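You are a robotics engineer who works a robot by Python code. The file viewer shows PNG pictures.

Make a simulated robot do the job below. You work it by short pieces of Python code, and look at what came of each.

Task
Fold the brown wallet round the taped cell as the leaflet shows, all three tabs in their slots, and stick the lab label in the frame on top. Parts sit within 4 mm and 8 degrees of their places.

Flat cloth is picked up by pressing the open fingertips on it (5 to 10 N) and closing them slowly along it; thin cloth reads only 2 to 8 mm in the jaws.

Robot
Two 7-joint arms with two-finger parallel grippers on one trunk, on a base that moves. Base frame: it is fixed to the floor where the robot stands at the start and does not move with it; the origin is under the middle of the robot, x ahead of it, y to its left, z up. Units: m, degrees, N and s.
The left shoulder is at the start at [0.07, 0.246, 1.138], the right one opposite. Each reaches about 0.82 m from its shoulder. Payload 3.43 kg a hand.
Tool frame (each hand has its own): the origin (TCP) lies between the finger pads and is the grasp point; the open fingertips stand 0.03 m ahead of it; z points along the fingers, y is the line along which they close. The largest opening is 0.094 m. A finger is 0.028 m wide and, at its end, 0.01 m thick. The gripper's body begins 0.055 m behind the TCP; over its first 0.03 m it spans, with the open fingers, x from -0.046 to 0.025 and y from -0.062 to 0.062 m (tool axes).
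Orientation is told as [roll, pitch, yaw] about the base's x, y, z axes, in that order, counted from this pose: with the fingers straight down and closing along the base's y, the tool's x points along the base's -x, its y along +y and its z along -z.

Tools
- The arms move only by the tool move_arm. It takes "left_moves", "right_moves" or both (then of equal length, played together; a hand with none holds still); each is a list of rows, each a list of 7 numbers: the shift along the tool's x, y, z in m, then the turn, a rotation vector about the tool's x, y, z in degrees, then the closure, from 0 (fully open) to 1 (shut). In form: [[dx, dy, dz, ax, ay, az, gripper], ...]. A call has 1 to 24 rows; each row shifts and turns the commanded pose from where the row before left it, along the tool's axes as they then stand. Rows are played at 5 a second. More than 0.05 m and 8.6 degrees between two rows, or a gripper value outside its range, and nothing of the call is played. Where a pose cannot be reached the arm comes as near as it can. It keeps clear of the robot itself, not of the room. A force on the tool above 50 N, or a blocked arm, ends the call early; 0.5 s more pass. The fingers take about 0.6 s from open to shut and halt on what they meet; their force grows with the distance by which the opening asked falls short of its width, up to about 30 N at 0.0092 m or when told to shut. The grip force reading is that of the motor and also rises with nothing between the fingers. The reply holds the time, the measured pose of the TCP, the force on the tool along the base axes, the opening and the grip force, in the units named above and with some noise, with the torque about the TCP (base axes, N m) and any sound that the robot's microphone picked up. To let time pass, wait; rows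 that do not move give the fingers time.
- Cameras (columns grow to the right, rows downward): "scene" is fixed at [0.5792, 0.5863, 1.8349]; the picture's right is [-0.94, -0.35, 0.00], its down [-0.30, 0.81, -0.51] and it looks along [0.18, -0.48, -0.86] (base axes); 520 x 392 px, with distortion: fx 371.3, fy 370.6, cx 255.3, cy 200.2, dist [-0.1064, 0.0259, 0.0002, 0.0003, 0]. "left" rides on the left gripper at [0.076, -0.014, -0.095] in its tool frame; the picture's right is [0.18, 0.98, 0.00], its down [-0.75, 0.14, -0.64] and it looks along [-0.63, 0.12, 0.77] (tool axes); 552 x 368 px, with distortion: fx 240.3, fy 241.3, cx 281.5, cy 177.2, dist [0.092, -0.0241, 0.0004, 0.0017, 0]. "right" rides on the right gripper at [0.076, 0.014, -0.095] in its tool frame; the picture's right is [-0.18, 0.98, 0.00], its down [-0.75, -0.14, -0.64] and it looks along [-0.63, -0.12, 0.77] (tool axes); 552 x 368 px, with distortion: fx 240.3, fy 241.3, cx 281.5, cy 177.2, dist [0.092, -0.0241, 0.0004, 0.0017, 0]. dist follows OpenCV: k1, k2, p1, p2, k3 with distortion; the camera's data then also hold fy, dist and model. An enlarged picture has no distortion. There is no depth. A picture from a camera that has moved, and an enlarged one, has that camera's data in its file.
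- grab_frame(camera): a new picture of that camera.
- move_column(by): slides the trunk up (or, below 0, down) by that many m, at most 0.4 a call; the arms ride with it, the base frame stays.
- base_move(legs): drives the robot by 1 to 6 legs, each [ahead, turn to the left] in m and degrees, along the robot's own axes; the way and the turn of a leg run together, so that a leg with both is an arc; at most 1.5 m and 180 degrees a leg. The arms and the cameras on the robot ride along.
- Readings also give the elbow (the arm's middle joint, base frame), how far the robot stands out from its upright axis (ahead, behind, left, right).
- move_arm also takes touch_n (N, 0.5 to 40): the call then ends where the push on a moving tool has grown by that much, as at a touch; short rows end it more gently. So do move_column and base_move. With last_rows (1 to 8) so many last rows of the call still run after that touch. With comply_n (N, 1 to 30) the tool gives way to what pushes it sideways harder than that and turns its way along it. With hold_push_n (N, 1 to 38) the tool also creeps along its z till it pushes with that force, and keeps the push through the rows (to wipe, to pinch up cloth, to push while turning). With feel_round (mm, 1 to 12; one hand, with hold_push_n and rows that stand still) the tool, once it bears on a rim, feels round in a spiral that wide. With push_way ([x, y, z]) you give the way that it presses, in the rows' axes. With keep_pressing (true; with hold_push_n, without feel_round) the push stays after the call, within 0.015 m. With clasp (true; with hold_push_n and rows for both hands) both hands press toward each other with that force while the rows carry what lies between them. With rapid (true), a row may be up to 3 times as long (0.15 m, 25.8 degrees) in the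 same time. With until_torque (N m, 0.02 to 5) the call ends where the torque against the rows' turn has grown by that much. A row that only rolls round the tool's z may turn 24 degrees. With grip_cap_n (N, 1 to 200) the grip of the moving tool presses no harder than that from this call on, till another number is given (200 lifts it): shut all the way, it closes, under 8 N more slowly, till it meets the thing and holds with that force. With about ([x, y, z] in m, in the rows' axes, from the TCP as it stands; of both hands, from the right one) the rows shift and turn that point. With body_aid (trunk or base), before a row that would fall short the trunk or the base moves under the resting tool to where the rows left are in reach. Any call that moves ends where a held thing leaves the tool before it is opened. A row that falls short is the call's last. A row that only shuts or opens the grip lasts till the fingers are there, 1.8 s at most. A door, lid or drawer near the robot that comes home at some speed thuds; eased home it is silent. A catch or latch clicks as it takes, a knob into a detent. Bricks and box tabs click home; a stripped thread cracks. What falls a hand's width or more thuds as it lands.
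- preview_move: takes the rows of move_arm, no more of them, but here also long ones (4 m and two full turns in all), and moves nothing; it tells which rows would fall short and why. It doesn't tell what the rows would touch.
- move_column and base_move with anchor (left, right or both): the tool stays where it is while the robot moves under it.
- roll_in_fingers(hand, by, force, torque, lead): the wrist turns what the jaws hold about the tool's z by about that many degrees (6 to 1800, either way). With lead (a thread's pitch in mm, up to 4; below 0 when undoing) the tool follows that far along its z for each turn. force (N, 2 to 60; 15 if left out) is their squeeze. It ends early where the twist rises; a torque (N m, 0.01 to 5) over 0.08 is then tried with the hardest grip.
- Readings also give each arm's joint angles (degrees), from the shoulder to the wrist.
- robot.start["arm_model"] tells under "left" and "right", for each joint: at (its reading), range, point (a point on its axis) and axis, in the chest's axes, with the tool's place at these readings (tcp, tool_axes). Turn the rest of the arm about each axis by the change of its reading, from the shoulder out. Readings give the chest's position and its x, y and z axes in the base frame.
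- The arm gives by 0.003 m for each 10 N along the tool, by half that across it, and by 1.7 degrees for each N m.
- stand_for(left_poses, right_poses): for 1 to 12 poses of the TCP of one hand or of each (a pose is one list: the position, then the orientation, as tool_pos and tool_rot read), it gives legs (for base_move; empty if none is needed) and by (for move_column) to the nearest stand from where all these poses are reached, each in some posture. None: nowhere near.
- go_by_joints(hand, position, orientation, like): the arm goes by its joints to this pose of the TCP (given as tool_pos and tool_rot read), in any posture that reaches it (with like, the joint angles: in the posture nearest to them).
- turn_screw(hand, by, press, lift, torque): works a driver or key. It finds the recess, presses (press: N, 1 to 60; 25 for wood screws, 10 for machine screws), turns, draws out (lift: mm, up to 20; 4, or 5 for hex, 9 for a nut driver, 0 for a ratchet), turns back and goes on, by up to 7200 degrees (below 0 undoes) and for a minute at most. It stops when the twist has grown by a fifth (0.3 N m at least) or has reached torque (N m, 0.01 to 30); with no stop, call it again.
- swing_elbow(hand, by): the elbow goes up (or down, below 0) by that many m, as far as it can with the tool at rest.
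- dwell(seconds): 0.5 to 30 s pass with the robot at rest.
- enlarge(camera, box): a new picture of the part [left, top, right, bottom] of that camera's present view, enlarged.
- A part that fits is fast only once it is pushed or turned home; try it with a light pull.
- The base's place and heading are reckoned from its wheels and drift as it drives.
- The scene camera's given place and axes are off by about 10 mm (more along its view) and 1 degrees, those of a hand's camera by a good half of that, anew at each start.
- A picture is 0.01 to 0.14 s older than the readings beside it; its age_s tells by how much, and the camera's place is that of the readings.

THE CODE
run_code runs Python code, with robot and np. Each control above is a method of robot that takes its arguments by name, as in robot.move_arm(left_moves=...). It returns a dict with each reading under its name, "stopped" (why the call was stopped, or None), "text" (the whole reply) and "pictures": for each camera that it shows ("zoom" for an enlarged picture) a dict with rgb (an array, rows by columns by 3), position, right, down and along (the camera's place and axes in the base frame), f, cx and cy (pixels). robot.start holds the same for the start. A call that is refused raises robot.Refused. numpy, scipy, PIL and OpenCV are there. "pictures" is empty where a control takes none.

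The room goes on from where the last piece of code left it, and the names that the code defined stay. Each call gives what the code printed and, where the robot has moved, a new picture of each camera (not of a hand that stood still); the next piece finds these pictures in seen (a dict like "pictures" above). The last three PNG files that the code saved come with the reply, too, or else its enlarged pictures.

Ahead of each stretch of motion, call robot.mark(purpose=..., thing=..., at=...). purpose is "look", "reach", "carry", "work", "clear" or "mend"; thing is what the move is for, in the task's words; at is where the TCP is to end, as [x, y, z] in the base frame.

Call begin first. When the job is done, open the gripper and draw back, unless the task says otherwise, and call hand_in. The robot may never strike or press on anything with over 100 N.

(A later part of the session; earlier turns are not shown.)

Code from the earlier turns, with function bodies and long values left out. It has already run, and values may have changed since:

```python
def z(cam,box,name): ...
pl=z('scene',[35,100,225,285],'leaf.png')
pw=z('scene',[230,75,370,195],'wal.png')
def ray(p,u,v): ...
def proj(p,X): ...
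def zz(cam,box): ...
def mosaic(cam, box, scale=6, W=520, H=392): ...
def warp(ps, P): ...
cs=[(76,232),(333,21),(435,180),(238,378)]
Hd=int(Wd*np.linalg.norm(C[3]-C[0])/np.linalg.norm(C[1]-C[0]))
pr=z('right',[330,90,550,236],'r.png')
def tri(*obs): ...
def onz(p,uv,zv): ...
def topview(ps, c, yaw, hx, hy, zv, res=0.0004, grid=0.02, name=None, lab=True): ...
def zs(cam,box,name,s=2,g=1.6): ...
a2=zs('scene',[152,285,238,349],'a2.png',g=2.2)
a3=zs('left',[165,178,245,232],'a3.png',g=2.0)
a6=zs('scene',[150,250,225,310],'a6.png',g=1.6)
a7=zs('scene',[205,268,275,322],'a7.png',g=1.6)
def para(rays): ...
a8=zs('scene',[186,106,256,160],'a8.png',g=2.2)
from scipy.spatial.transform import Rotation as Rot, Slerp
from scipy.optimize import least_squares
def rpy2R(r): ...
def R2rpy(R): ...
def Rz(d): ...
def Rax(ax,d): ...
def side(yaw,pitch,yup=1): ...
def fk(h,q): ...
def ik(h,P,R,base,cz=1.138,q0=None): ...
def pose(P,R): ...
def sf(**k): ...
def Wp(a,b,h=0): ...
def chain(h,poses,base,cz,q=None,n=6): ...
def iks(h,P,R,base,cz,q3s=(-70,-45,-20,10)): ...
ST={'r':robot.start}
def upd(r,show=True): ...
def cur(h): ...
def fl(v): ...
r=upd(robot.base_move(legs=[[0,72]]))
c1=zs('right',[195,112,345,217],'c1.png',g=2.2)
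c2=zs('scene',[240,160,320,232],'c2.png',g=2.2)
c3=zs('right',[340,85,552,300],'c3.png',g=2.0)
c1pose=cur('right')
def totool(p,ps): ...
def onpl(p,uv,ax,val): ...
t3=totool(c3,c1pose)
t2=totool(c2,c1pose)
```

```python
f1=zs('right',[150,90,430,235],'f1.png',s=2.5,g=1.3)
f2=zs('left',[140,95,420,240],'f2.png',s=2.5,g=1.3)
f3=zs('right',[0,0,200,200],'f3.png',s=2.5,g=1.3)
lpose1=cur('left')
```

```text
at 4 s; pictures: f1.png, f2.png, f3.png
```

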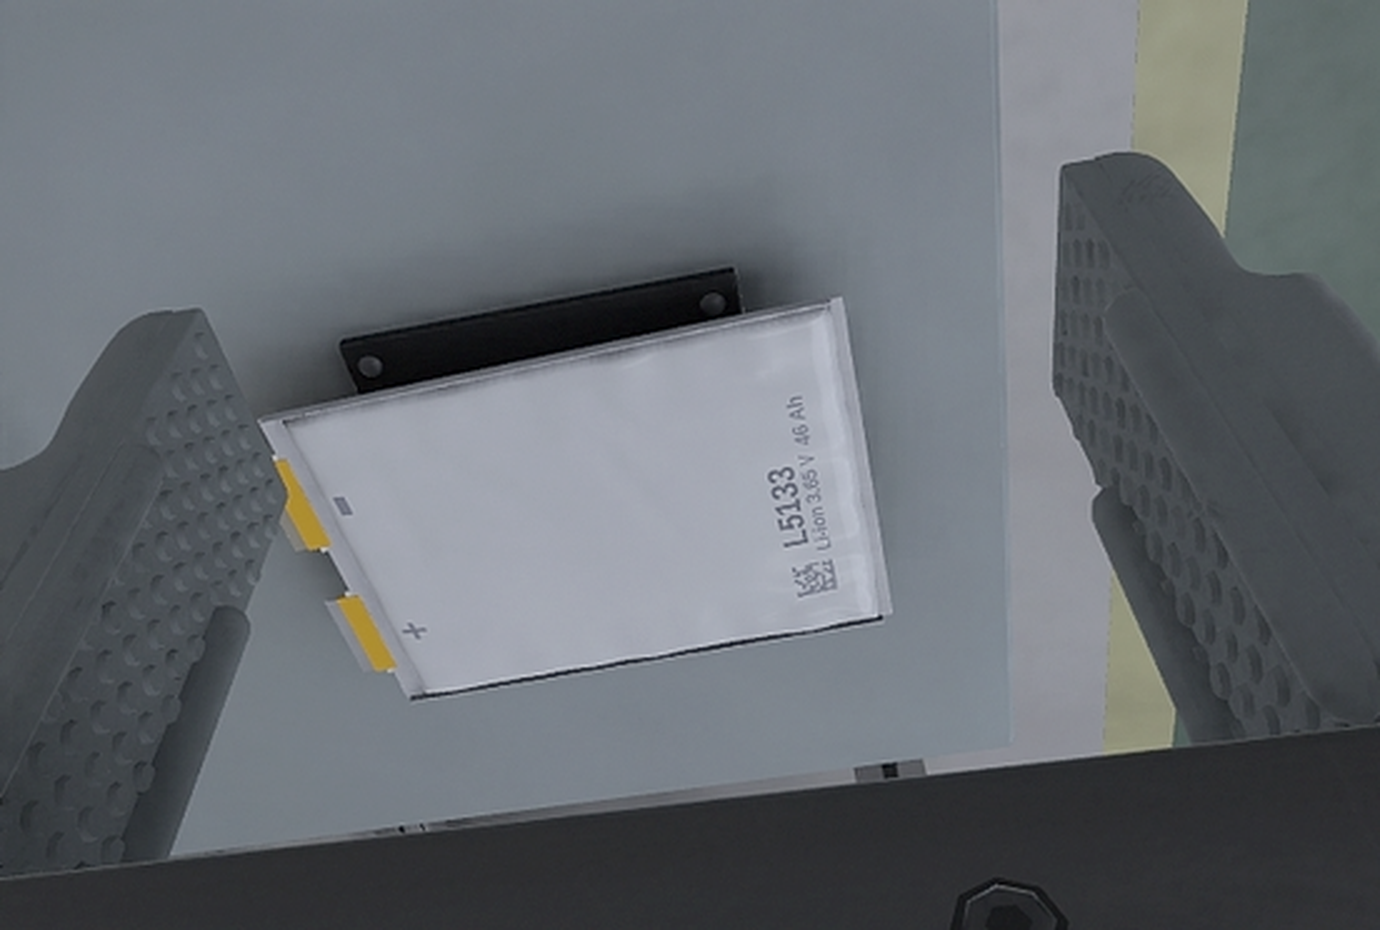

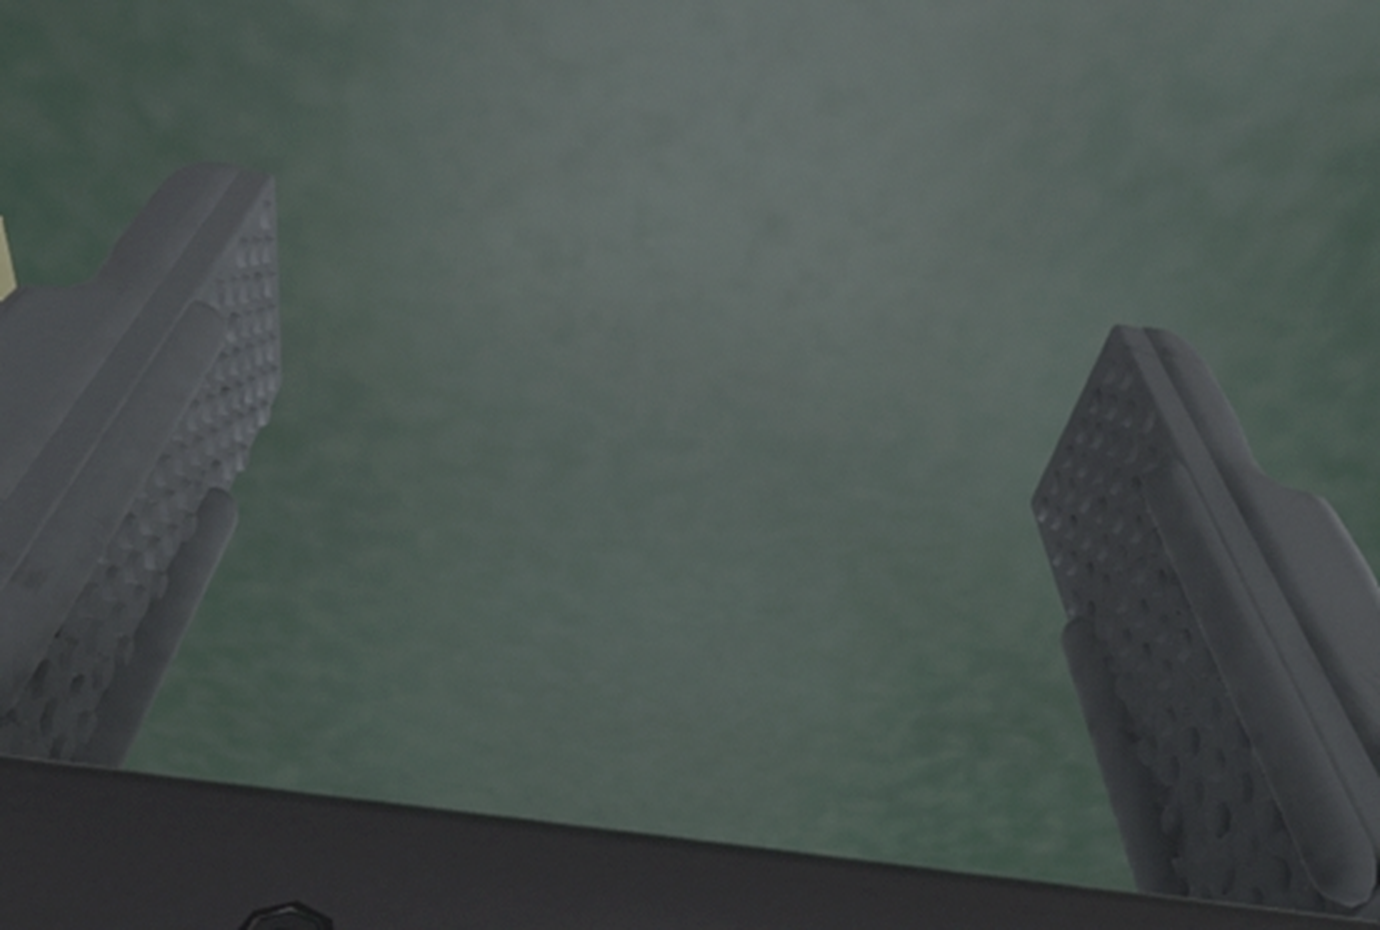

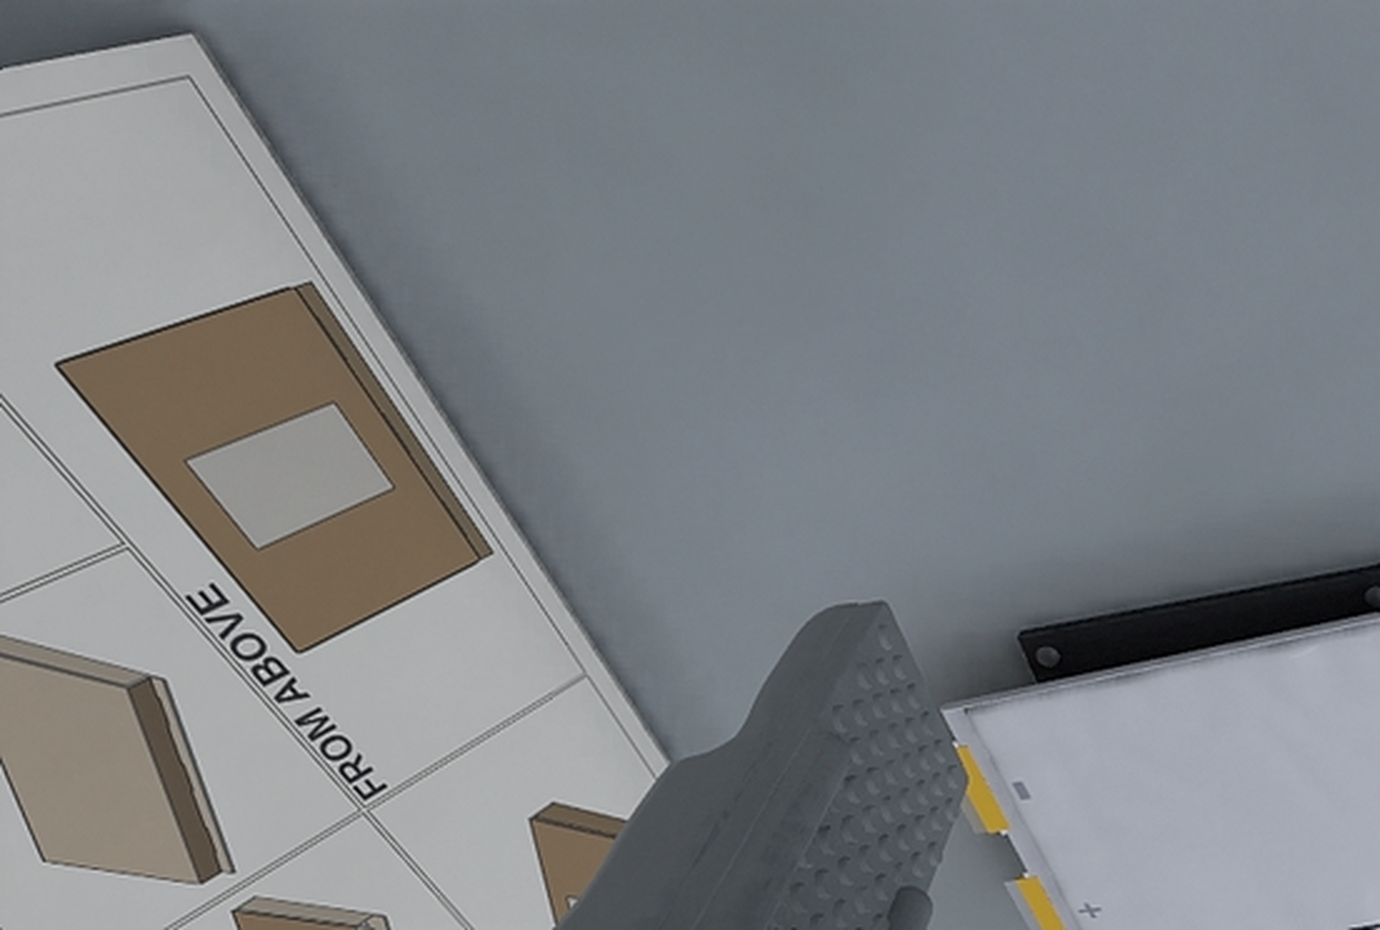

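```python
def camR(p):
    M=np.stack([p['right'],p['down'],p['along']],1);u,_,v=np.linalg.svd(M);return u@v
def corr(p,d,T=None):
    # d: camera-frame offsets (3 m, 3 rad); T: (x,y,yaw) odometry->world
    M=camR(p);q=dict(p);pos=p['position']+M@d[:3];M=M@Rot.from_rotvec(d[3:]).as_matrix()
    if T is not None:
        B=Rz(T[2]);pos=B@pos+[T[0],T[1],0];M=B@M
    q['position']=pos;q['right'],q['down'],q['along']=M.T
    return q
def Tinv(T):
    t=-Rz(-T[2])@[T[0],T[1],0];return (t[0],t[1],-T[2])
OBS=[]  # (name,cam,stance,pic,uv,sigma_px)
KN=[]   # (X odom, stance, cam, pic, uv, sigma_m)
PLANE={} # name->(plane,offset)
ZPRI={}
def ob(n,cam,k,p,uv,s=2): OBS.append((n,cam,k,p,np.array(uv,float),s))
def kn(ps,loc,k,cam,p,uv,s=0.0005): KN.append((ps[0]+ps[1]@np.array(loc),k,cam,p,np.array(uv,float),s))
for n,u,v in [('sl',(346,282),(483,132)),('sm',(383,234),(380,124)),('fl',(338,312.5),(548,120.5)),('rf1',(455,100),(74,134)),('rf2',(374,65),(39,241))]:
    ob(n,'scene',0,pw,u,1);ob(n,'right',0,pr,v,1);PLANE[n]=('table',0.0025)
for n,o in dict(NL=[(a2,(843,718)),(c1,(972,568))],NR=[(a7,(727,418)),(c1,(902,121))],plus=[(a6,(343,529)),(c1,(297,593))],minus=[(a6,(534,266)),(c1,(196,416))],qr=[(a2,(822,517)),(c1,(864,519))],t1=[(a6,(171,539)),(c1,(226,651))],t2=[(a6,(297,380)),(c1,(172,553))]).items():
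    ob(n,'scene',0,*o[0]);ob(n,'right',1,*o[1])
for n in('plus','minus','qr'):PLANE[n]=('ctop',0)
ob('qr','left',0,a3,(600,451),3);ob('NL','left',0,a3,(879,362),3)
# leaflet points through the rectified picture
Cl=para([ray(pl,*c) for c in cs])
def leafuv(x,y): return proj(pl,pl['position']+Cl[0]+x/1499*(Cl[1]-Cl[0])+y/(Hd-1)*(Cl[3]-Cl[0]))
for n,u,v in [('l1',(1472,1055),(189,76)),('l2',(1280,794),(55,364)),('l3',(754,741),(364,809)),('l4',(1165,829),(186,461)),('l5',(1061,990),(394,488))]:
    ob(n,'scene',0,pl,leafuv(*u),0.5);ob(n,'right',1,f3,v)
for loc,u in [((.0137,.0469,.03),(1061,166)),((-.0137,.0469,.03),(1053,388)),((.0137,-.0469,.03),(202,309)),((-.0137,-.0469,.03),(288,490))]: kn(c1pose,loc,1,'right',f1,u,0.0003)
for loc,u in [((.0137,-.047,.03),(274,175)),((-.0137,-.047,.03),(282,388)),((.0137,.047,.03),(1114,324)),((-.0137,.047,.03),(1031,500))]: kn(lpose1,loc,1,'left',f2,u,0.0003)
kn(c1pose,(-.0137,-.0469,.03),1,'scene',c2,(229,480));kn(c1pose,(-.0137,.0469,.03),1,'scene',c2,(597,718))
CAL={'pts':{}}
def bundle(verbose=True):
    names=sorted({o[0] for o in OBS});nk=max([o[2] for o in OBS]+[o[1] for o in KN]);pls=sorted({v[0] for v in PLANE.values()})
    X0=[]
    for n in names:
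        oo=[(o[3],o[4]) for o in OBS if o[0]==n]
        X0.append(CAL['pts'].get(n,tri(*oo)[0] if len(oo)>1 else onz(*oo[0],0.83)))
    ci={'scene':0,'left':6,'right':12}
    def un(x):
        T=[np.zeros(3)]+[x[18+3*i:21+3*i] for i in range(nk)];o=18+3*nk
        return T,dict(zip(pls,x[o:o+len(pls)])),dict(zip(names,x[o+len(pls):].reshape(-1,3)))
    def f(x):
        T,Z,P=un(x);res=[];cache={}
        def cc(cam,k,p):
            if id(p) not in cache: cache[id(p)]=corr(p,x[ci[cam]:ci[cam]+6],None if cam=='scene' else T[k])
            return cache[id(p)]
        for n,cam,k,p,uv,s in OBS:
            s=np.hypot(s,0 if cam=='scene' else p['f']*0.001);res+=list((proj(cc(cam,k,p),P[n])-uv)/s)
        for X,k,cam,p,uv,s in KN:
            q=cc(cam,k,p);Xw=Rz(T[k][2])@X+[T[k][0],T[k][1],0]
            res+=list((proj(q,Xw)-uv)/p['f']*((Xw-q['position'])@q['along'])/(s if cam!='scene' else max(s,0.0007)))
        for n,(pn,o) in PLANE.items(): res.append((P[n][2]-Z[pn]-o)/0.0004)
        for pn,(v,s) in ZPRI.items(): res.append((Z[pn]-v)/s)
        res+=list(x[:6]/[.008,.008,.015,.012,.012,.012])+list(x[6:18]/np.tile([.004]*3+[.007]*3,2))
        for i in range(nk): res+=list((T[i+1]-T[i])/[.01,.01,2])
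        return np.array(res)
    x0=np.r_[np.zeros(18+3*nk),[0.83]*len(pls),np.ravel(X0)]
    s=least_squares(f,x0,loss='soft_l1',f_scale=2,x_scale='jac');T,Z,P=un(s.x)
    cov=np.linalg.inv(s.jac.T@s.jac);sd=np.sqrt(np.diag(cov))
    CAL.update(pts=P,T=T,Z=Z,**{c:s.x[i:i+6] for c,i in ci.items()})
    if verbose:
        print('cost',s.cost,len(s.fun),len(x0))
        for c,i in ci.items(): print(c,s.x[i:i+3],np.degrees(s.x[i+3:i+6]))
        print('T',T,'Z',Z,sd[18+3*nk:18+3*nk+len(pls)])
        lab=[(o[0],o[1]) for o in OBS]+[('kn%d'%i,o[2]) for i,o in enumerate(KN)]
        print('big',[(lab[i],s.fun[2*i:2*i+2].round(1)) for i in range(len(lab)) if np.abs(s.fun[2*i:2*i+2]).max()>2])
def odo(X,k=-1):
    T=Tinv(CAL['T'][k]);return Rz(T[2])@X+[T[0],T[1],0]
def fix(p,cam,k=-1):
    # picture taken at present stance (or scene) -> corrected camera in odometry frame
    return corr(p,CAL[cam],Tinv(CAL['T'][k]) if cam=='scene' else None)
bundle()
for n in ('NL','NR','plus','minus','qr','t1','sm'): print(n,odo(CAL['pts'][n]))
```

```text
cost 14.602141356328026 121 74
scene [0.0034 0.0072 0.0159] [-0.2979 -0.7941 -0.0605]
left [ 0.0009 -0.0031  0.0018] [-0.0761 -0.0082 -0.1848]
right [0.0008 0.     0.007 ] [ 0.0549  0.2935 -0.5906]
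T [array([0., 0., 0.]), array([ 0.0015,  0.0003, -2.2964])] Z {'ctop': np.float64(0.8383930839183088), 'table': np.float64(0.7944375020546443)} [0.0027 0.0025]
big [(('kn3', 'right'), array([0.9, 3.1]))]
NL [0.6988 0.5037 0.8334]
NR [0.6716 0.3576 0.8335]
plus [0.8792 0.4294 0.8384]
minus [0.8695 0.3624 0.8384]
qr [0.7201 0.4686 0.8384]
t1 [0.9133 0.4448 0.8346]
sm [ 0.6111 -0.2569  0.7969]
at 4 s; pictures: none, as the robot has not moved
```

```python
NLo,NRo=odo(CAL['pts']['NL']),odo(CAL['pts']['NR']);CE=(NLo+NRo)/2;CY=np.degrees(np.arctan2(*(NLo-NRo)[[1,0]]))-90;print(CE,CY)
def basenow():
    r=ST['r'];c=r['chest position'];ax=np.array(r['chest axes'])[0];return (c[0],c[1],np.degrees(np.arctan2(ax[1],ax[0]))),c[2]
Ppre=CE+Rz(CY)@[-0.07,0,0.055];Rpre=side(CY,12)
b,cz=basenow()
q1,e,el=ik('right',Ppre,Rpre,b,cz,[105,25,15,72,45,100,22]);print(q1,e,el)
print(ik('right',CE+Rz(CY)@[0.035,0,0.02],side(CY,6),b,cz,q1))
q0=np.array(ST['r']['right_joint angles'])
for t in np.linspace(0,1,7):
    p,R,_=fk('right',q0+(q1-q0)*t);print((Rz(b[2])@p+[b[0],b[1],cz]).round(3),(Rz(b[2])@R[:,2]).round(2))
```

```text
[0.6852 0.4307 0.8335] -10.553268043811642
[105.  18.  13.  71.  41. 102.  22.] 0.0 [0.405 0.258 1.18 ]
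(array([90., 24., 11., 51., 39., 92., 22.]), np.float64(0.0), array([0.429, 0.243, 1.109]))
[0.681 0.219 1.105] [-0. -0. -1.]
[0.71  0.345 1.056] [ 0.25  0.24 -0.94]
[0.717 0.448 1.02 ] [ 0.46  0.44 -0.77]
[0.709 0.514 0.994] [ 0.65  0.53 -0.55]
[0.694 0.533 0.969] [ 0.82  0.45 -0.35]
[0.667 0.507 0.937] [ 0.95  0.2  -0.22]
[0.619 0.447 0.895] [ 0.96 -0.17 -0.2 ]
at 4 s; pictures: none, as the robot has not moved
```

```python
Ppre=CE+Rz(CY)@[-0.075,0,0.075]
robot.mark(purpose='reach',thing='taped cell',at=fl(Ppre))
r=upd(robot.go_by_joints(hand='right',position=fl(Ppre),orientation=fl(R2rpy(Rpre)),like=fl(q1)))
```

```text
t 7.9 stopped None base [-0.0022, -0.0018, 75.9] chest z 1.1378
  left [-0.4002  0.565   1.0596] [ 0.1  0.  76. ] F [ 0.7  0.5 -0.3] T [-0.01  0.01  0.  ] w 0.094 0.1 q [145.   2. -47.  90.  47. -78. -31.]
  right [0.612  0.4453 0.9088] [  77.9    0.2 -100.7] F [0.1 0.  0.5] T [-0.01  0.04  0.  ] w 0.0938 0.1 q [108.  19.  15.  74.  39. 104.  19.]
at 8 s; pictures: scene, right
```

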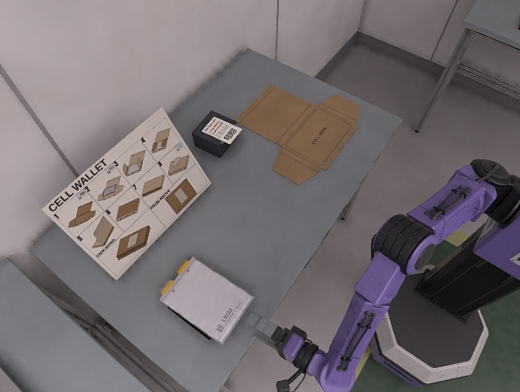

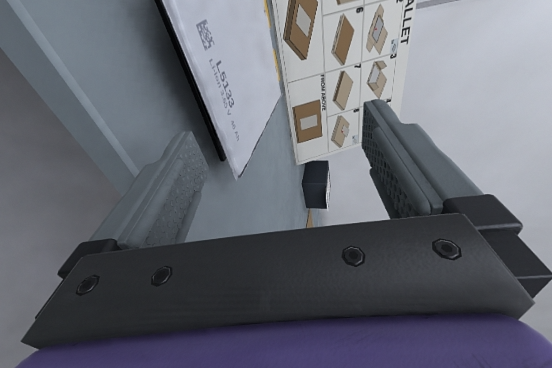

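```python
g1=zs('right',[130,0,340,190],'g1.png',s=2.5,g=2.5)
g2=zs('scene',[235,295,325,365],'g2.png',g=2.0)
g3=zs('right',[280,145,360,235],'g3.png',g=2.0)
gpose=cur('right')
```

```text
at 8 s; pictures: g1.png, g2.png, g3.png
```

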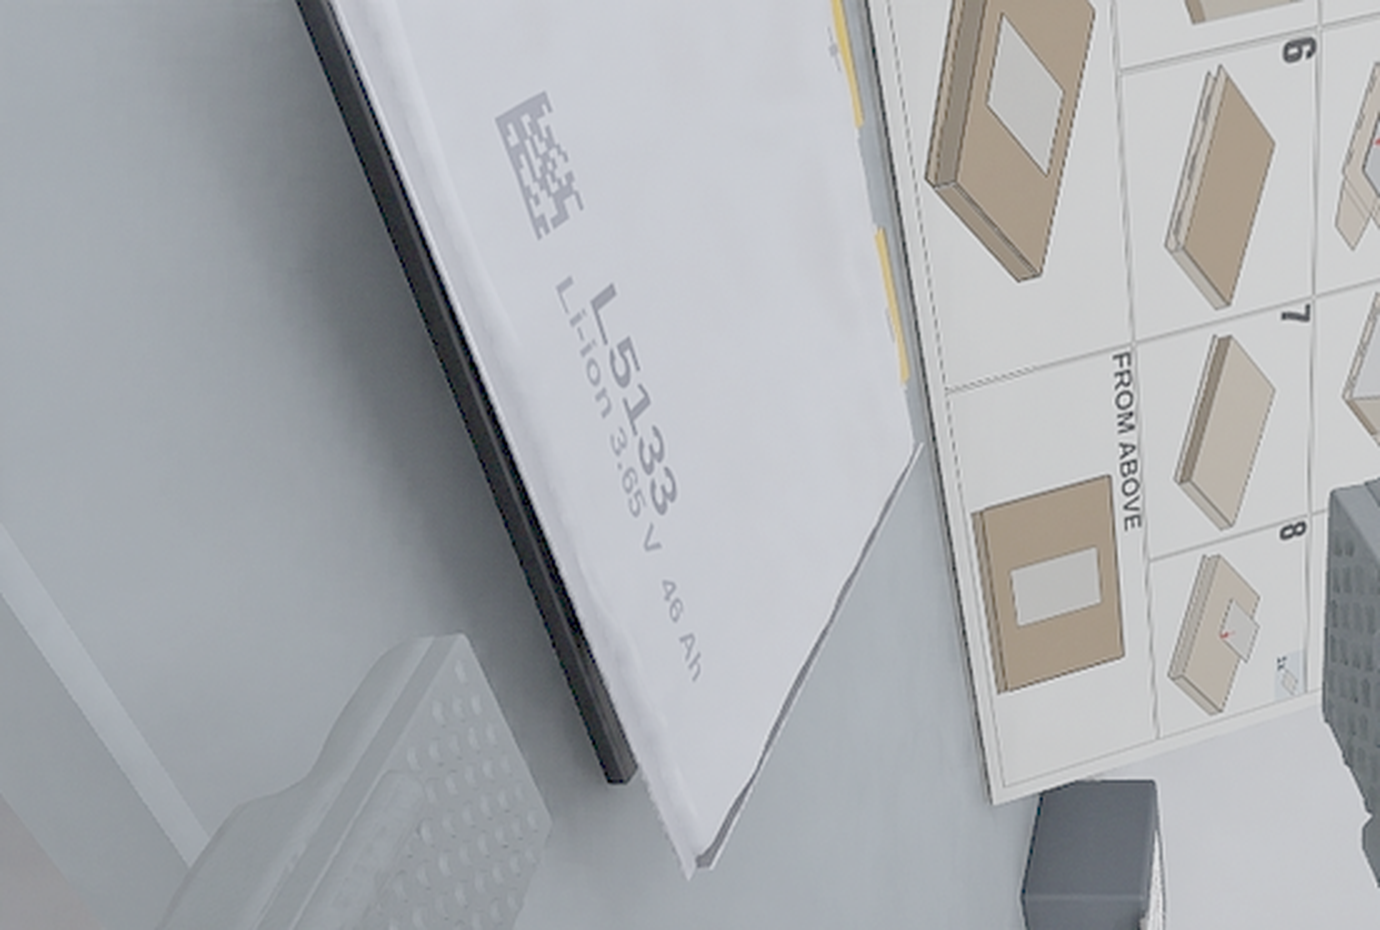

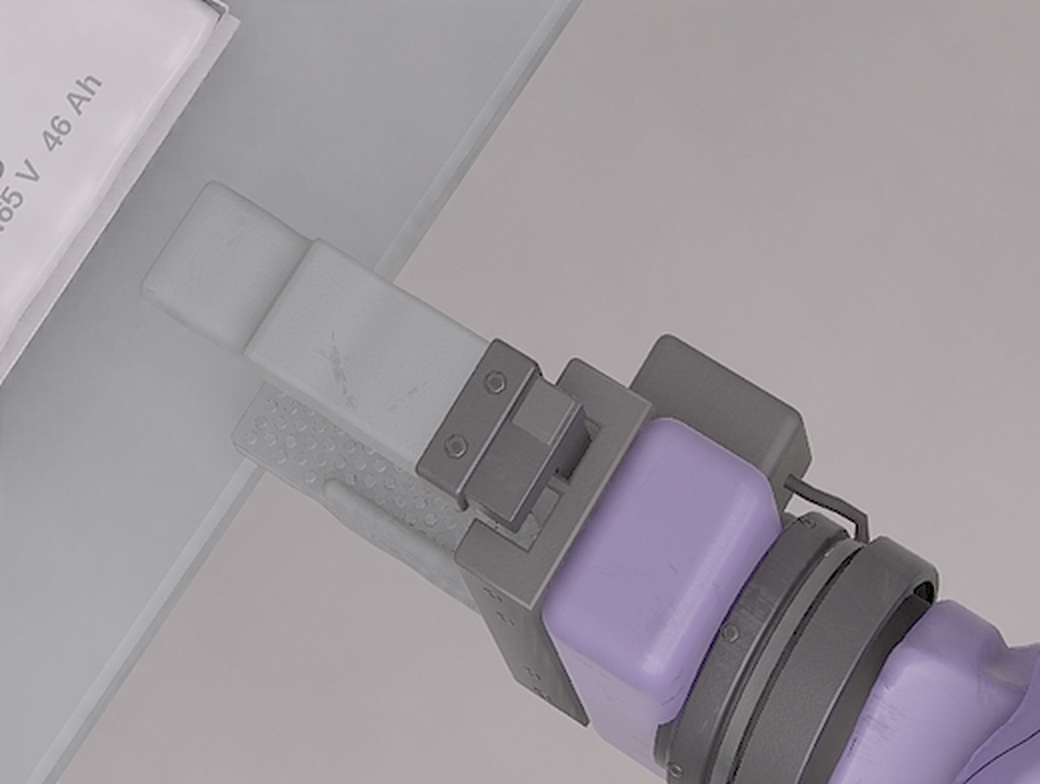

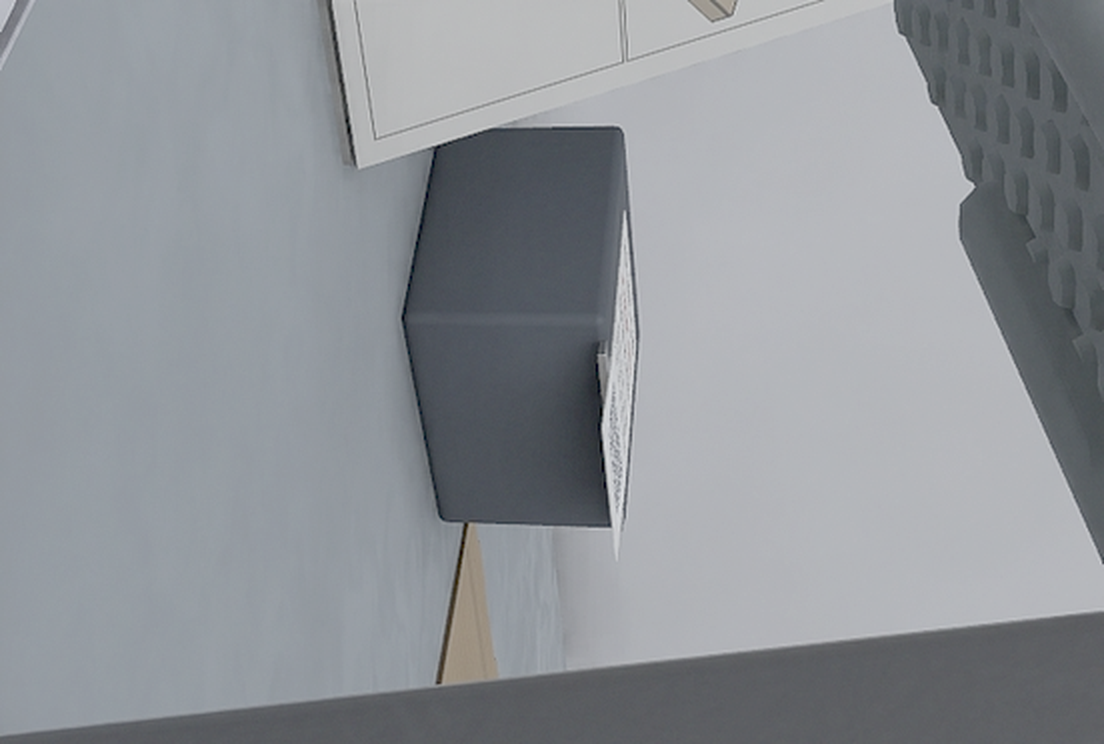

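```python
ob('NR','right',1,g1,(689,879));ob('qr','right',1,g1,(542,164),3);ob('plus','right',1,g1,(833,49),3)
ob('l2','right',1,g1,(1124,657));ob('l3','right',1,g1,(1134,342));ob('l4','right',1,g1,(1103,604));ob('l5','right',1,g1,(1010,568));ob('l1','right',1,g3,(375,138))
ob('labNR','right',1,g3,(616,560));ob('labNR','scene',0,a8,(826,343))
ob('labFL','right',1,g3,(624,210));ob('labFL','scene',0,a8,(243,366))
ob('labNL','right',1,g3,(602,425),4);ob('labNL','scene',0,a8,(653,561))
ob('labFR','scene',0,a8,(425,156))
for n in ('labNR','labFL','labNL','labFR'):PLANE[n]=('label',0)
ob('plR','right',1,g1,(611,783));ob('plR','right',1,c1,(750,80));PLANE['plR']=('table',0)
ob('dNL','right',1,g3,(403,319),3);ob('dNL','scene',0,a8,(511,757),3);PLANE['dNL']=('table',0.0005)
kn(gpose,(.0137,-.0469,.03),1,'scene',g2,(232,438))
bundle()
for n in ('NL','NR','plus','minus','qr','t1','sm','plR','labNL','labNR','labFL','labFR'): print(n,odo(CAL['pts'][n]),CAL['pts'][n])
G=fix(g1,'right');print(tri((G,(630,781)),(fix(c1,'right'),(751,87))))
S=fix(g2,'scene');print('table edge',onz(S,(550,0),CAL['Z']['table']),onz(S,(28,780),CAL['Z']['table']))
t2=totool(S,gpose);print([onpl(t2,u,1,0.062) for u in [(247,355),(318,240),(417,468),(497,340),(460,497),(515,530)]],[onpl(t2,u,0,0.025) for u in [(456,555),(530,608),(586,726)]])
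```

```text
cost 29.963597163628677 167 93
scene [0.0061 0.0011 0.0136] [-0.3113 -0.8714  0.1816]
left [ 0.003  -0.003   0.0017] [-0.056  -0.7558 -0.2444]
right [ 0.001  -0.0001  0.006 ] [-0.1135  0.1346 -0.396 ]
T [array([0., 0., 0.]), array([ 0.0014, -0.0053, -2.4069])] Z {'ctop': np.float64(0.8369514528703396), 'label': np.float64(0.8728013085934643), 'table': np.float64(0.7991015644762567)} [0.0008 0.0015 0.001 ]
big [(('NR', 'right'), array([-0.3,  2.2])), (('kn3', 'right'), array([2.7, 2.8])), (('kn8', 'scene'), array([2.1, 0.6]))]
NL [0.7005 0.5063 0.8323] [0.7225 0.4712 0.8323]
NR [0.673  0.3595 0.8329] [0.6889 0.3257 0.8329]
plus [0.8821 0.4309 0.8368] [0.9008 0.3883 0.8368]
minus [0.8723 0.3636 0.837 ] [0.8881 0.3214 0.837 ]
qr [0.722  0.4708 0.8371] [0.7425 0.4348 0.8371]
t1 [0.9166 0.4465 0.8332] [0.9359 0.4023 0.8332]
sm [ 0.6111 -0.2537  0.8015] [ 0.6013 -0.2843  0.8015]
plR [0.7072 0.3512 0.7994] [0.7227 0.3159 0.7994]
labNL [ 0.9377 -0.0626  0.8728] [ 0.9356 -0.1072  0.8728]
labNR [ 0.9275 -0.1371  0.8728] [ 0.9223 -0.1812  0.8728]
labFL [ 1.0514 -0.079   0.8728] [ 1.0485 -0.1283  0.8728]
labFR [ 1.0409 -0.1544  0.8728] [ 1.0349 -0.2032  0.8728]
(array([0.707 , 0.3511, 0.8046]), array([0.0008, 0.0008]))
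table edge [0.605  0.3144 0.7991] [0.653  0.5363 0.7991]
[array([ 0.0145,  0.062 , -0.    ]), array([-0.0132,  0.062 ,  0.0005]), array([ 0.0153,  0.062 , -0.0431]), array([-0.0149,  0.062 , -0.0434]), array([ 0.0155,  0.062 , -0.0536]), array([ 0.0152,  0.062 , -0.0666])] [array([ 0.025 ,  0.0591, -0.0582]), array([ 0.025 ,  0.0537, -0.0749]), array([ 0.025 , -0.0408, -0.0746])]
at 8 s; pictures: none, as the robot has not moved
```

```python
WMAX=0.094
CMD={'left':None,'right':None};GR={'left':0.0,'right':0.0}
def gw(w): return float(np.clip(1-w/WMAX,0,1))
def start(h): return CMD[h] if CMD[h] is not None else cur(h)
def ease(t): return 0.5*t+0.5*(3*t*t-2*t**3)
def seg(A,B,n=None,vmax=0.04,wmax=7.5,smooth=True):
    # A,B=(P,R,g) -> list of poses
    ang=np.degrees(Rot.from_matrix(A[1].T@B[1]).magnitude());d=np.linalg.norm(np.array(B[0])-A[0]);k=1.25 if smooth else 1
    n=max(n or 1,int(np.ceil(k*d/vmax)),int(np.ceil(k*ang/wmax)))
    sl=Slerp([0,1],Rot.from_matrix([A[1],B[1]]));out=[]
    for t in np.linspace(0,1,n+1)[1:]:
        t=min(1,ease(t)) if smooth else t
        out.append((A[0]+(np.array(B[0])-A[0])*t,sl(t).as_matrix(),A[2]+(B[2]-A[2])*t))
    return out
def here(h): return (*start(h),GR[h])
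def via(h,*wps,**k):
    out=[];A=here(h)
    for w in wps:
        out+=seg(A,w[:3],n=w[3] if len(w)>3 else None,**k);A=out[-1]
    return out
def torows(A,poses):
    P,R=A[0],A[1];rows=[]
    for P1,R1,g in poses:
        rows.append(fl(R.T@(P1-P))+fl(np.degrees(Rot.from_matrix(R.T@R1).as_rotvec()))+[float(np.clip(g,0,1))]);P,R=P1,R1
    return rows
def play(left=None,right=None,preview=False,show=True,**kw):
    D={h:list(p) for h,p in (('left',left),('right',right)) if p}
    n=max(len(p) for p in D.values())
    for h in D: D[h]+=[D[h][-1]]*(n-len(D[h]))
    if preview:
        st=int(np.ceil(n/24));idx=list(range(n-1,-1,-st))[::-1]
        r=robot.preview_move(**{h+'_moves':torows(start(h),[D[h][i] for i in idx]) for h in D});print(n,'rows:',r['text']);return r
    nc=int(np.ceil(n/24));m=int(np.ceil(n/nc))
    for i in range(0,n,m):
        r=robot.move_arm(**{h+'_moves':torows(start(h),D[h][i:i+m]) for h in D},**kw)
        upd(r,show and (i+m>=n or bool(r['stopped'])))
        for h in D:
            last=D[h][i:i+m][-1];GR[h]=last[2]
            CMD[h]=None if (r['stopped'] or 'hold_push_n' in kw or 'comply_n' in kw) else last[:2]
            if CMD[h] is not None and show:
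                P,R=cur(h);print('  err',h,((P-last[0])*1000).round(1),np.degrees(Rot.from_matrix(R@last[1].T).as_rotvec()).round(1))
        if r['stopped']: break
    return r
NLo,NRo=odo(CAL['pts']['NL']),odo(CAL['pts']['NR']);CE=(NLo+NRo)/2;CY=np.degrees(np.arctan2(*(NLo-NRo)[[1,0]]))-90;print(CE,CY)
def Cp(d,zv): P=CE+Rz(CY)@[d,0,0];P[2]=zv;return P
robot.mark(purpose='reach',thing='taped cell',at=fl(Cp(0.025,0.853)))
r=play(right=via('right',(Cp(-0.04,0.854),side(CY,4),gw(0.06),5)))
h1=zs('right',[170,0,400,260],'h1.png',s=2.5,g=2.5);hpose=cur('right')
```

```text
[0.6868 0.4329 0.8326] -10.576438378324696
t 9.4 stopped None base [-0.0022, -0.0018, 75.9] chest z 1.1378
  left [-0.4004  0.5649  1.0596] [ 0.1  0.  76. ] F [ 0.3 -0.7  0.7] T [-0.01  0.   -0.02] w 0.094 0.1 q [145.   2. -47.  90.  47. -78. -31.]
  right [0.647  0.4364 0.8548] [  86.1    0.1 -100.3] F [ 1.  -0.7  0.3] T [ 0.04 -0.03  0.  ] w 0.0602 0.1 q [ 93.  17.  12.  59.  36. 103.  22.]
  > right joints allow a turn about the tool's z of: [190.0, -200.0]
  err right [-0.4 -3.8  0.8] [ 0.1 -0.1  0.3]
at 9 s; pictures: scene, right, h1.png
```

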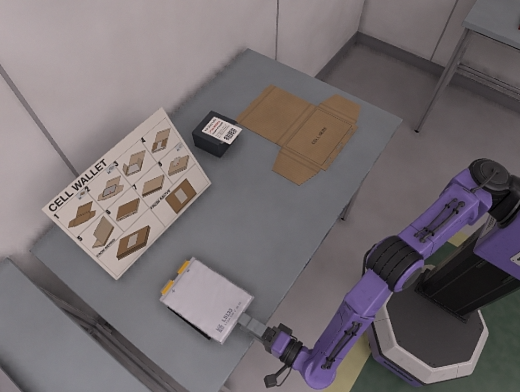

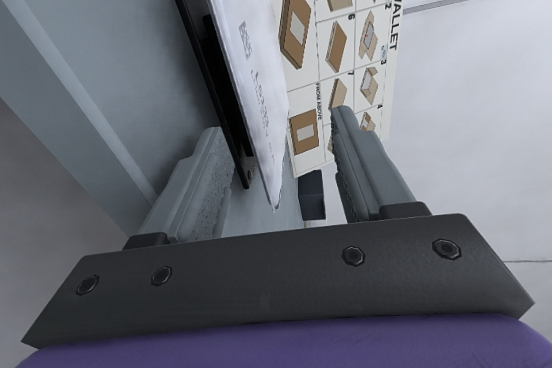

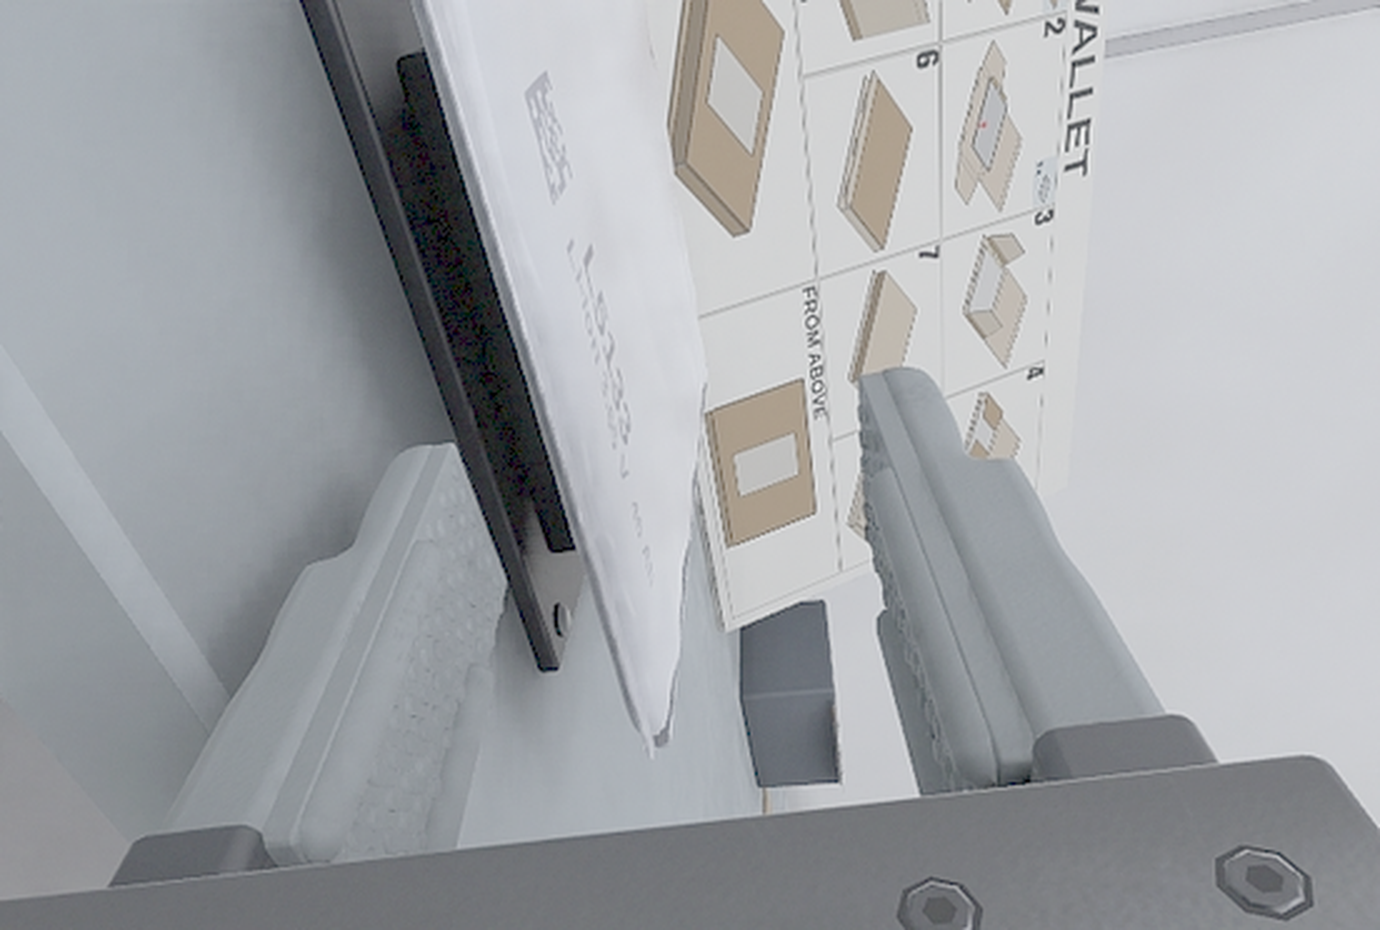

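```python
ob('NR','right',1,h1,(653,757));ob('qr','right',1,h1,(550,140),3);ob('plR','right',1,h1,(540,670));ob('l2','right',1,h1,(817,511));ob('l3','right',1,h1,(819,280))
bundle()
H=fix(h1,'right')
def incell(X): d=Rz(-CY)@(X-CE);d[2]=X[2];return d
for zv in (0.8045,0.806): print([incell(onz(H,u,zv)) for u in [(398,60),(552,551),(558,668),(318,0)]])
print(incell(odo(CAL['pts']['NR'])),incell(odo(CAL['pts']['NL'])),incell(odo(CAL['pts']['plR'])))
r=upd(robot.grab_frame(camera='scene')) if False else None
print(robot.grab_frame(camera='right')['text'])
print(incell(cur('right')[0]))
play(right=via('right',(Cp(0.02,0.853),side(CY,4),gw(0.06),5)),preview=True);
```

```text
cost 37.20516637333607 177 93
scene [0.0052 0.0005 0.0138] [-0.3339 -0.8377  0.1396]
left [ 0.0031 -0.0032  0.0017] [-0.1115 -0.7885 -0.2538]
right [ 0.0009 -0.0001  0.0058] [-0.1613  0.1741 -0.3517]
T [array([0., 0., 0.]), array([ 0.0022, -0.0066, -2.315 ])] Z {'ctop': np.float64(0.8374622575830278), 'label': np.float64(0.8732877238334344), 'table': np.float64(0.7996795134083751)} [0.0006 0.0013 0.0008]
big [(('NR', 'right'), array([-0.8,  2.4])), (('kn3', 'right'), array([2.9, 2.4])), (('kn8', 'scene'), array([2.1, 0.5]))]
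[array([0.0635, 0.0554, 0.8045]), array([ 0.06  , -0.056 ,  0.8045]), array([ 0.0372, -0.0771,  0.8045]), array([0.0371, 0.0672, 0.8045])]
[array([0.0594, 0.0557, 0.806 ]), array([ 0.0559, -0.0533,  0.806 ]), array([ 0.0336, -0.0739,  0.806 ]), array([0.0335, 0.0673, 0.806 ])]
[ 0.     -0.0742  0.8334] [-0.0001  0.0748  0.8328] [ 0.035  -0.0763  0.8   ]
taken
[-0.0397 -0.0039  0.8548]
5 rows: every row is in reach
at 9 s; pictures: scene
```

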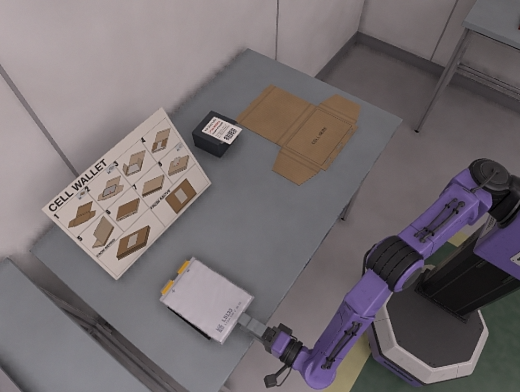

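```python
CMD['right']=None
r=play(right=via('right',(Cp(0.022,0.8535),side(CY,4),gw(0.06),5)))
print(incell(cur('right')[0]))
zs('scene',[200,280,290,350],'g2.png',g=2.0);
```

```text
t 10.9 stopped None base [-0.0022, -0.0018, 75.9] chest z 1.1378
  left [-0.4002  0.5649  1.0597] [ 0.1  0.  76. ] F [-0.5  0.5  0.2] T [-0.01  0.02  0.05] w 0.094 0.0 q [145.   2. -47.  90.  47. -78. -31.]
  right [0.7089 0.4308 0.8513] [  86.2    0.1 -100.9] F [-0.5 -0.7  0.4] T [ 0.01 -0.01  0.02] w 0.0602 0.0 q [87. 22. 13. 47. 37. 95. 20.]
  > right joints allow a turn about the tool's z of: [170.0, -200.0]
  err right [ 0.5  1.9 -2.2] [ 0.1 -0.2 -0.3]
[0.0222 0.002  0.8513]
at 11 s; pictures: scene, right, g2.png
```

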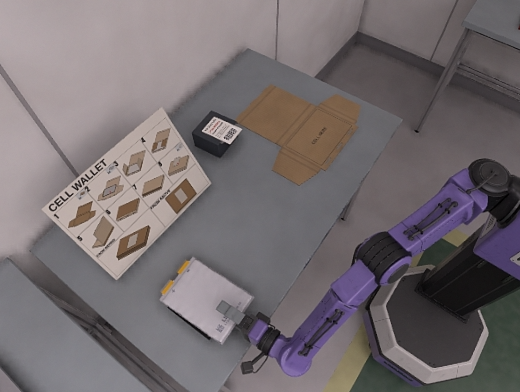

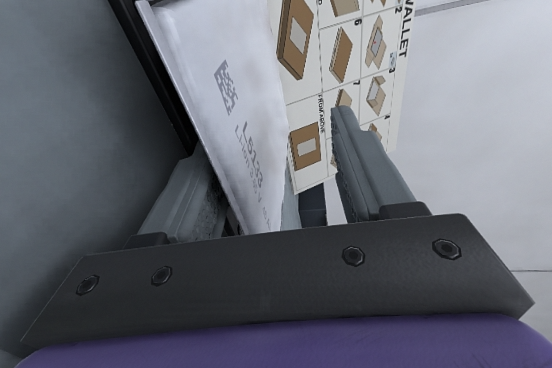

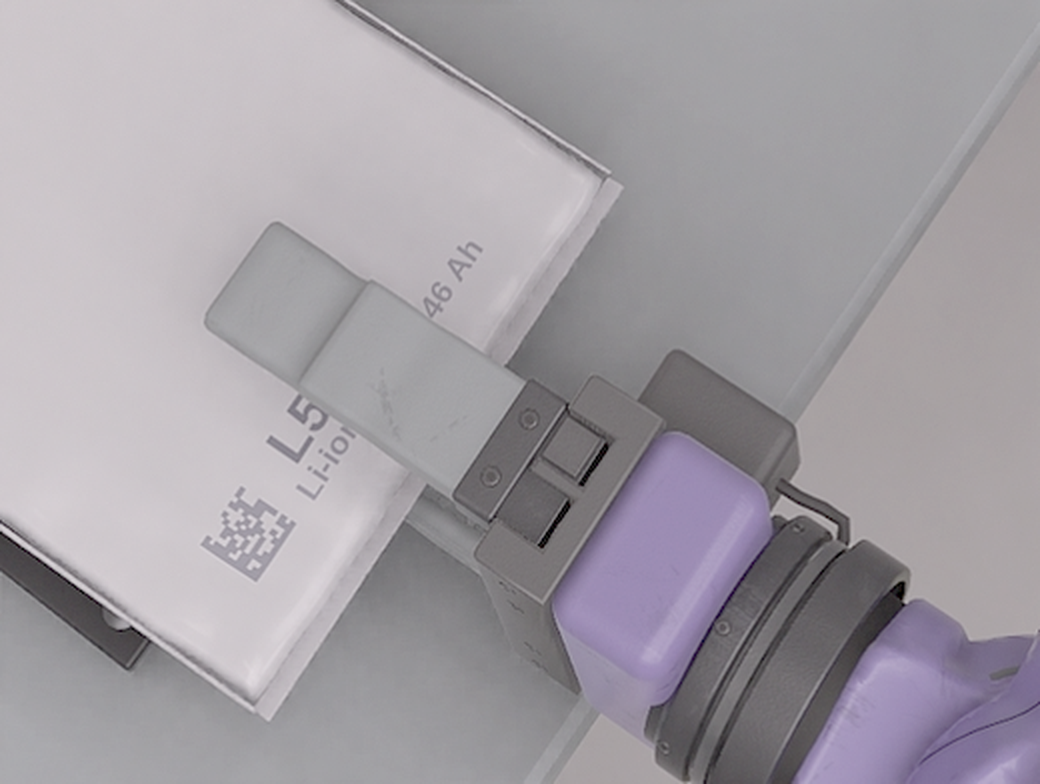

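```python
CMD['right']=None
Pg=cur('right')[0]
r=play(right=via('right',(Pg,side(CY,7.8),gw(0.012),6),(Pg,side(CY,7.8),1.0,2),smooth=False))
if 0.005<r['right_gripper_width']<0.02 and not r['stopped']:
    robot.mark(purpose='carry',thing='taped cell',at=[0.66,-0.39,0.86])
    r=play(right=via('right',(Pg+[-0.01,0,0.085],side(CY,8),1.0,5)))
k1=zs('scene',[150,255,290,360],'k1.png',s=2.5,g=1.3);kpose=cur('right')
```

```text
t 13.0 stopped None base [-0.0022, -0.0018, 75.9] chest z 1.1378
  left [-0.3999  0.5649  1.0593] [ 0.1  0.  76. ] F [-0.6  0.6  0.3] T [0.01 0.   0.  ] w 0.094 0.0 q [145.   2. -47.  90.  47. -78. -31.]
  right [0.71   0.4313 0.852 ] [  82.4    0.  -100.4] F [ 0.6  0.1 -0.6] T [ 0.07 -0.34  0.04] w 0.0155 29.6 q [90. 24. 15. 51. 37. 93. 20.]
  > right joints allow a turn about the tool's z of: [170.0, -200.0]
  err right [1.1 0.5 0.7] [-0.  -0.2  0.2]
t 14.7 stopped None base [-0.0022, -0.0018, 75.9] chest z 1.1368
  left [-0.3999  0.5652  1.0602] [ 0.2  0.1 76. ] F [-0.2  0.3  0.1] T [-0.01  0.02  0.01] w 0.094 0.0 q [145.   2. -47.  90.  47. -78. -31.]
  right [0.7013 0.4323 0.9354] [  81.    -0.4 -100.3] F [ 0.1  0.1 -6.7] T [0.11 0.58 0.04] w 0.0156 30.0 q [108.  26.  11.  67.  36.  96.  16.]
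  > right joints allow a turn about the tool's z of: [190.0, -200.0]
  err right [ 2.4  1.5 -0.9] [-0.2  1.1  0.3]
at 15 s; pictures: scene, right, k1.png
```

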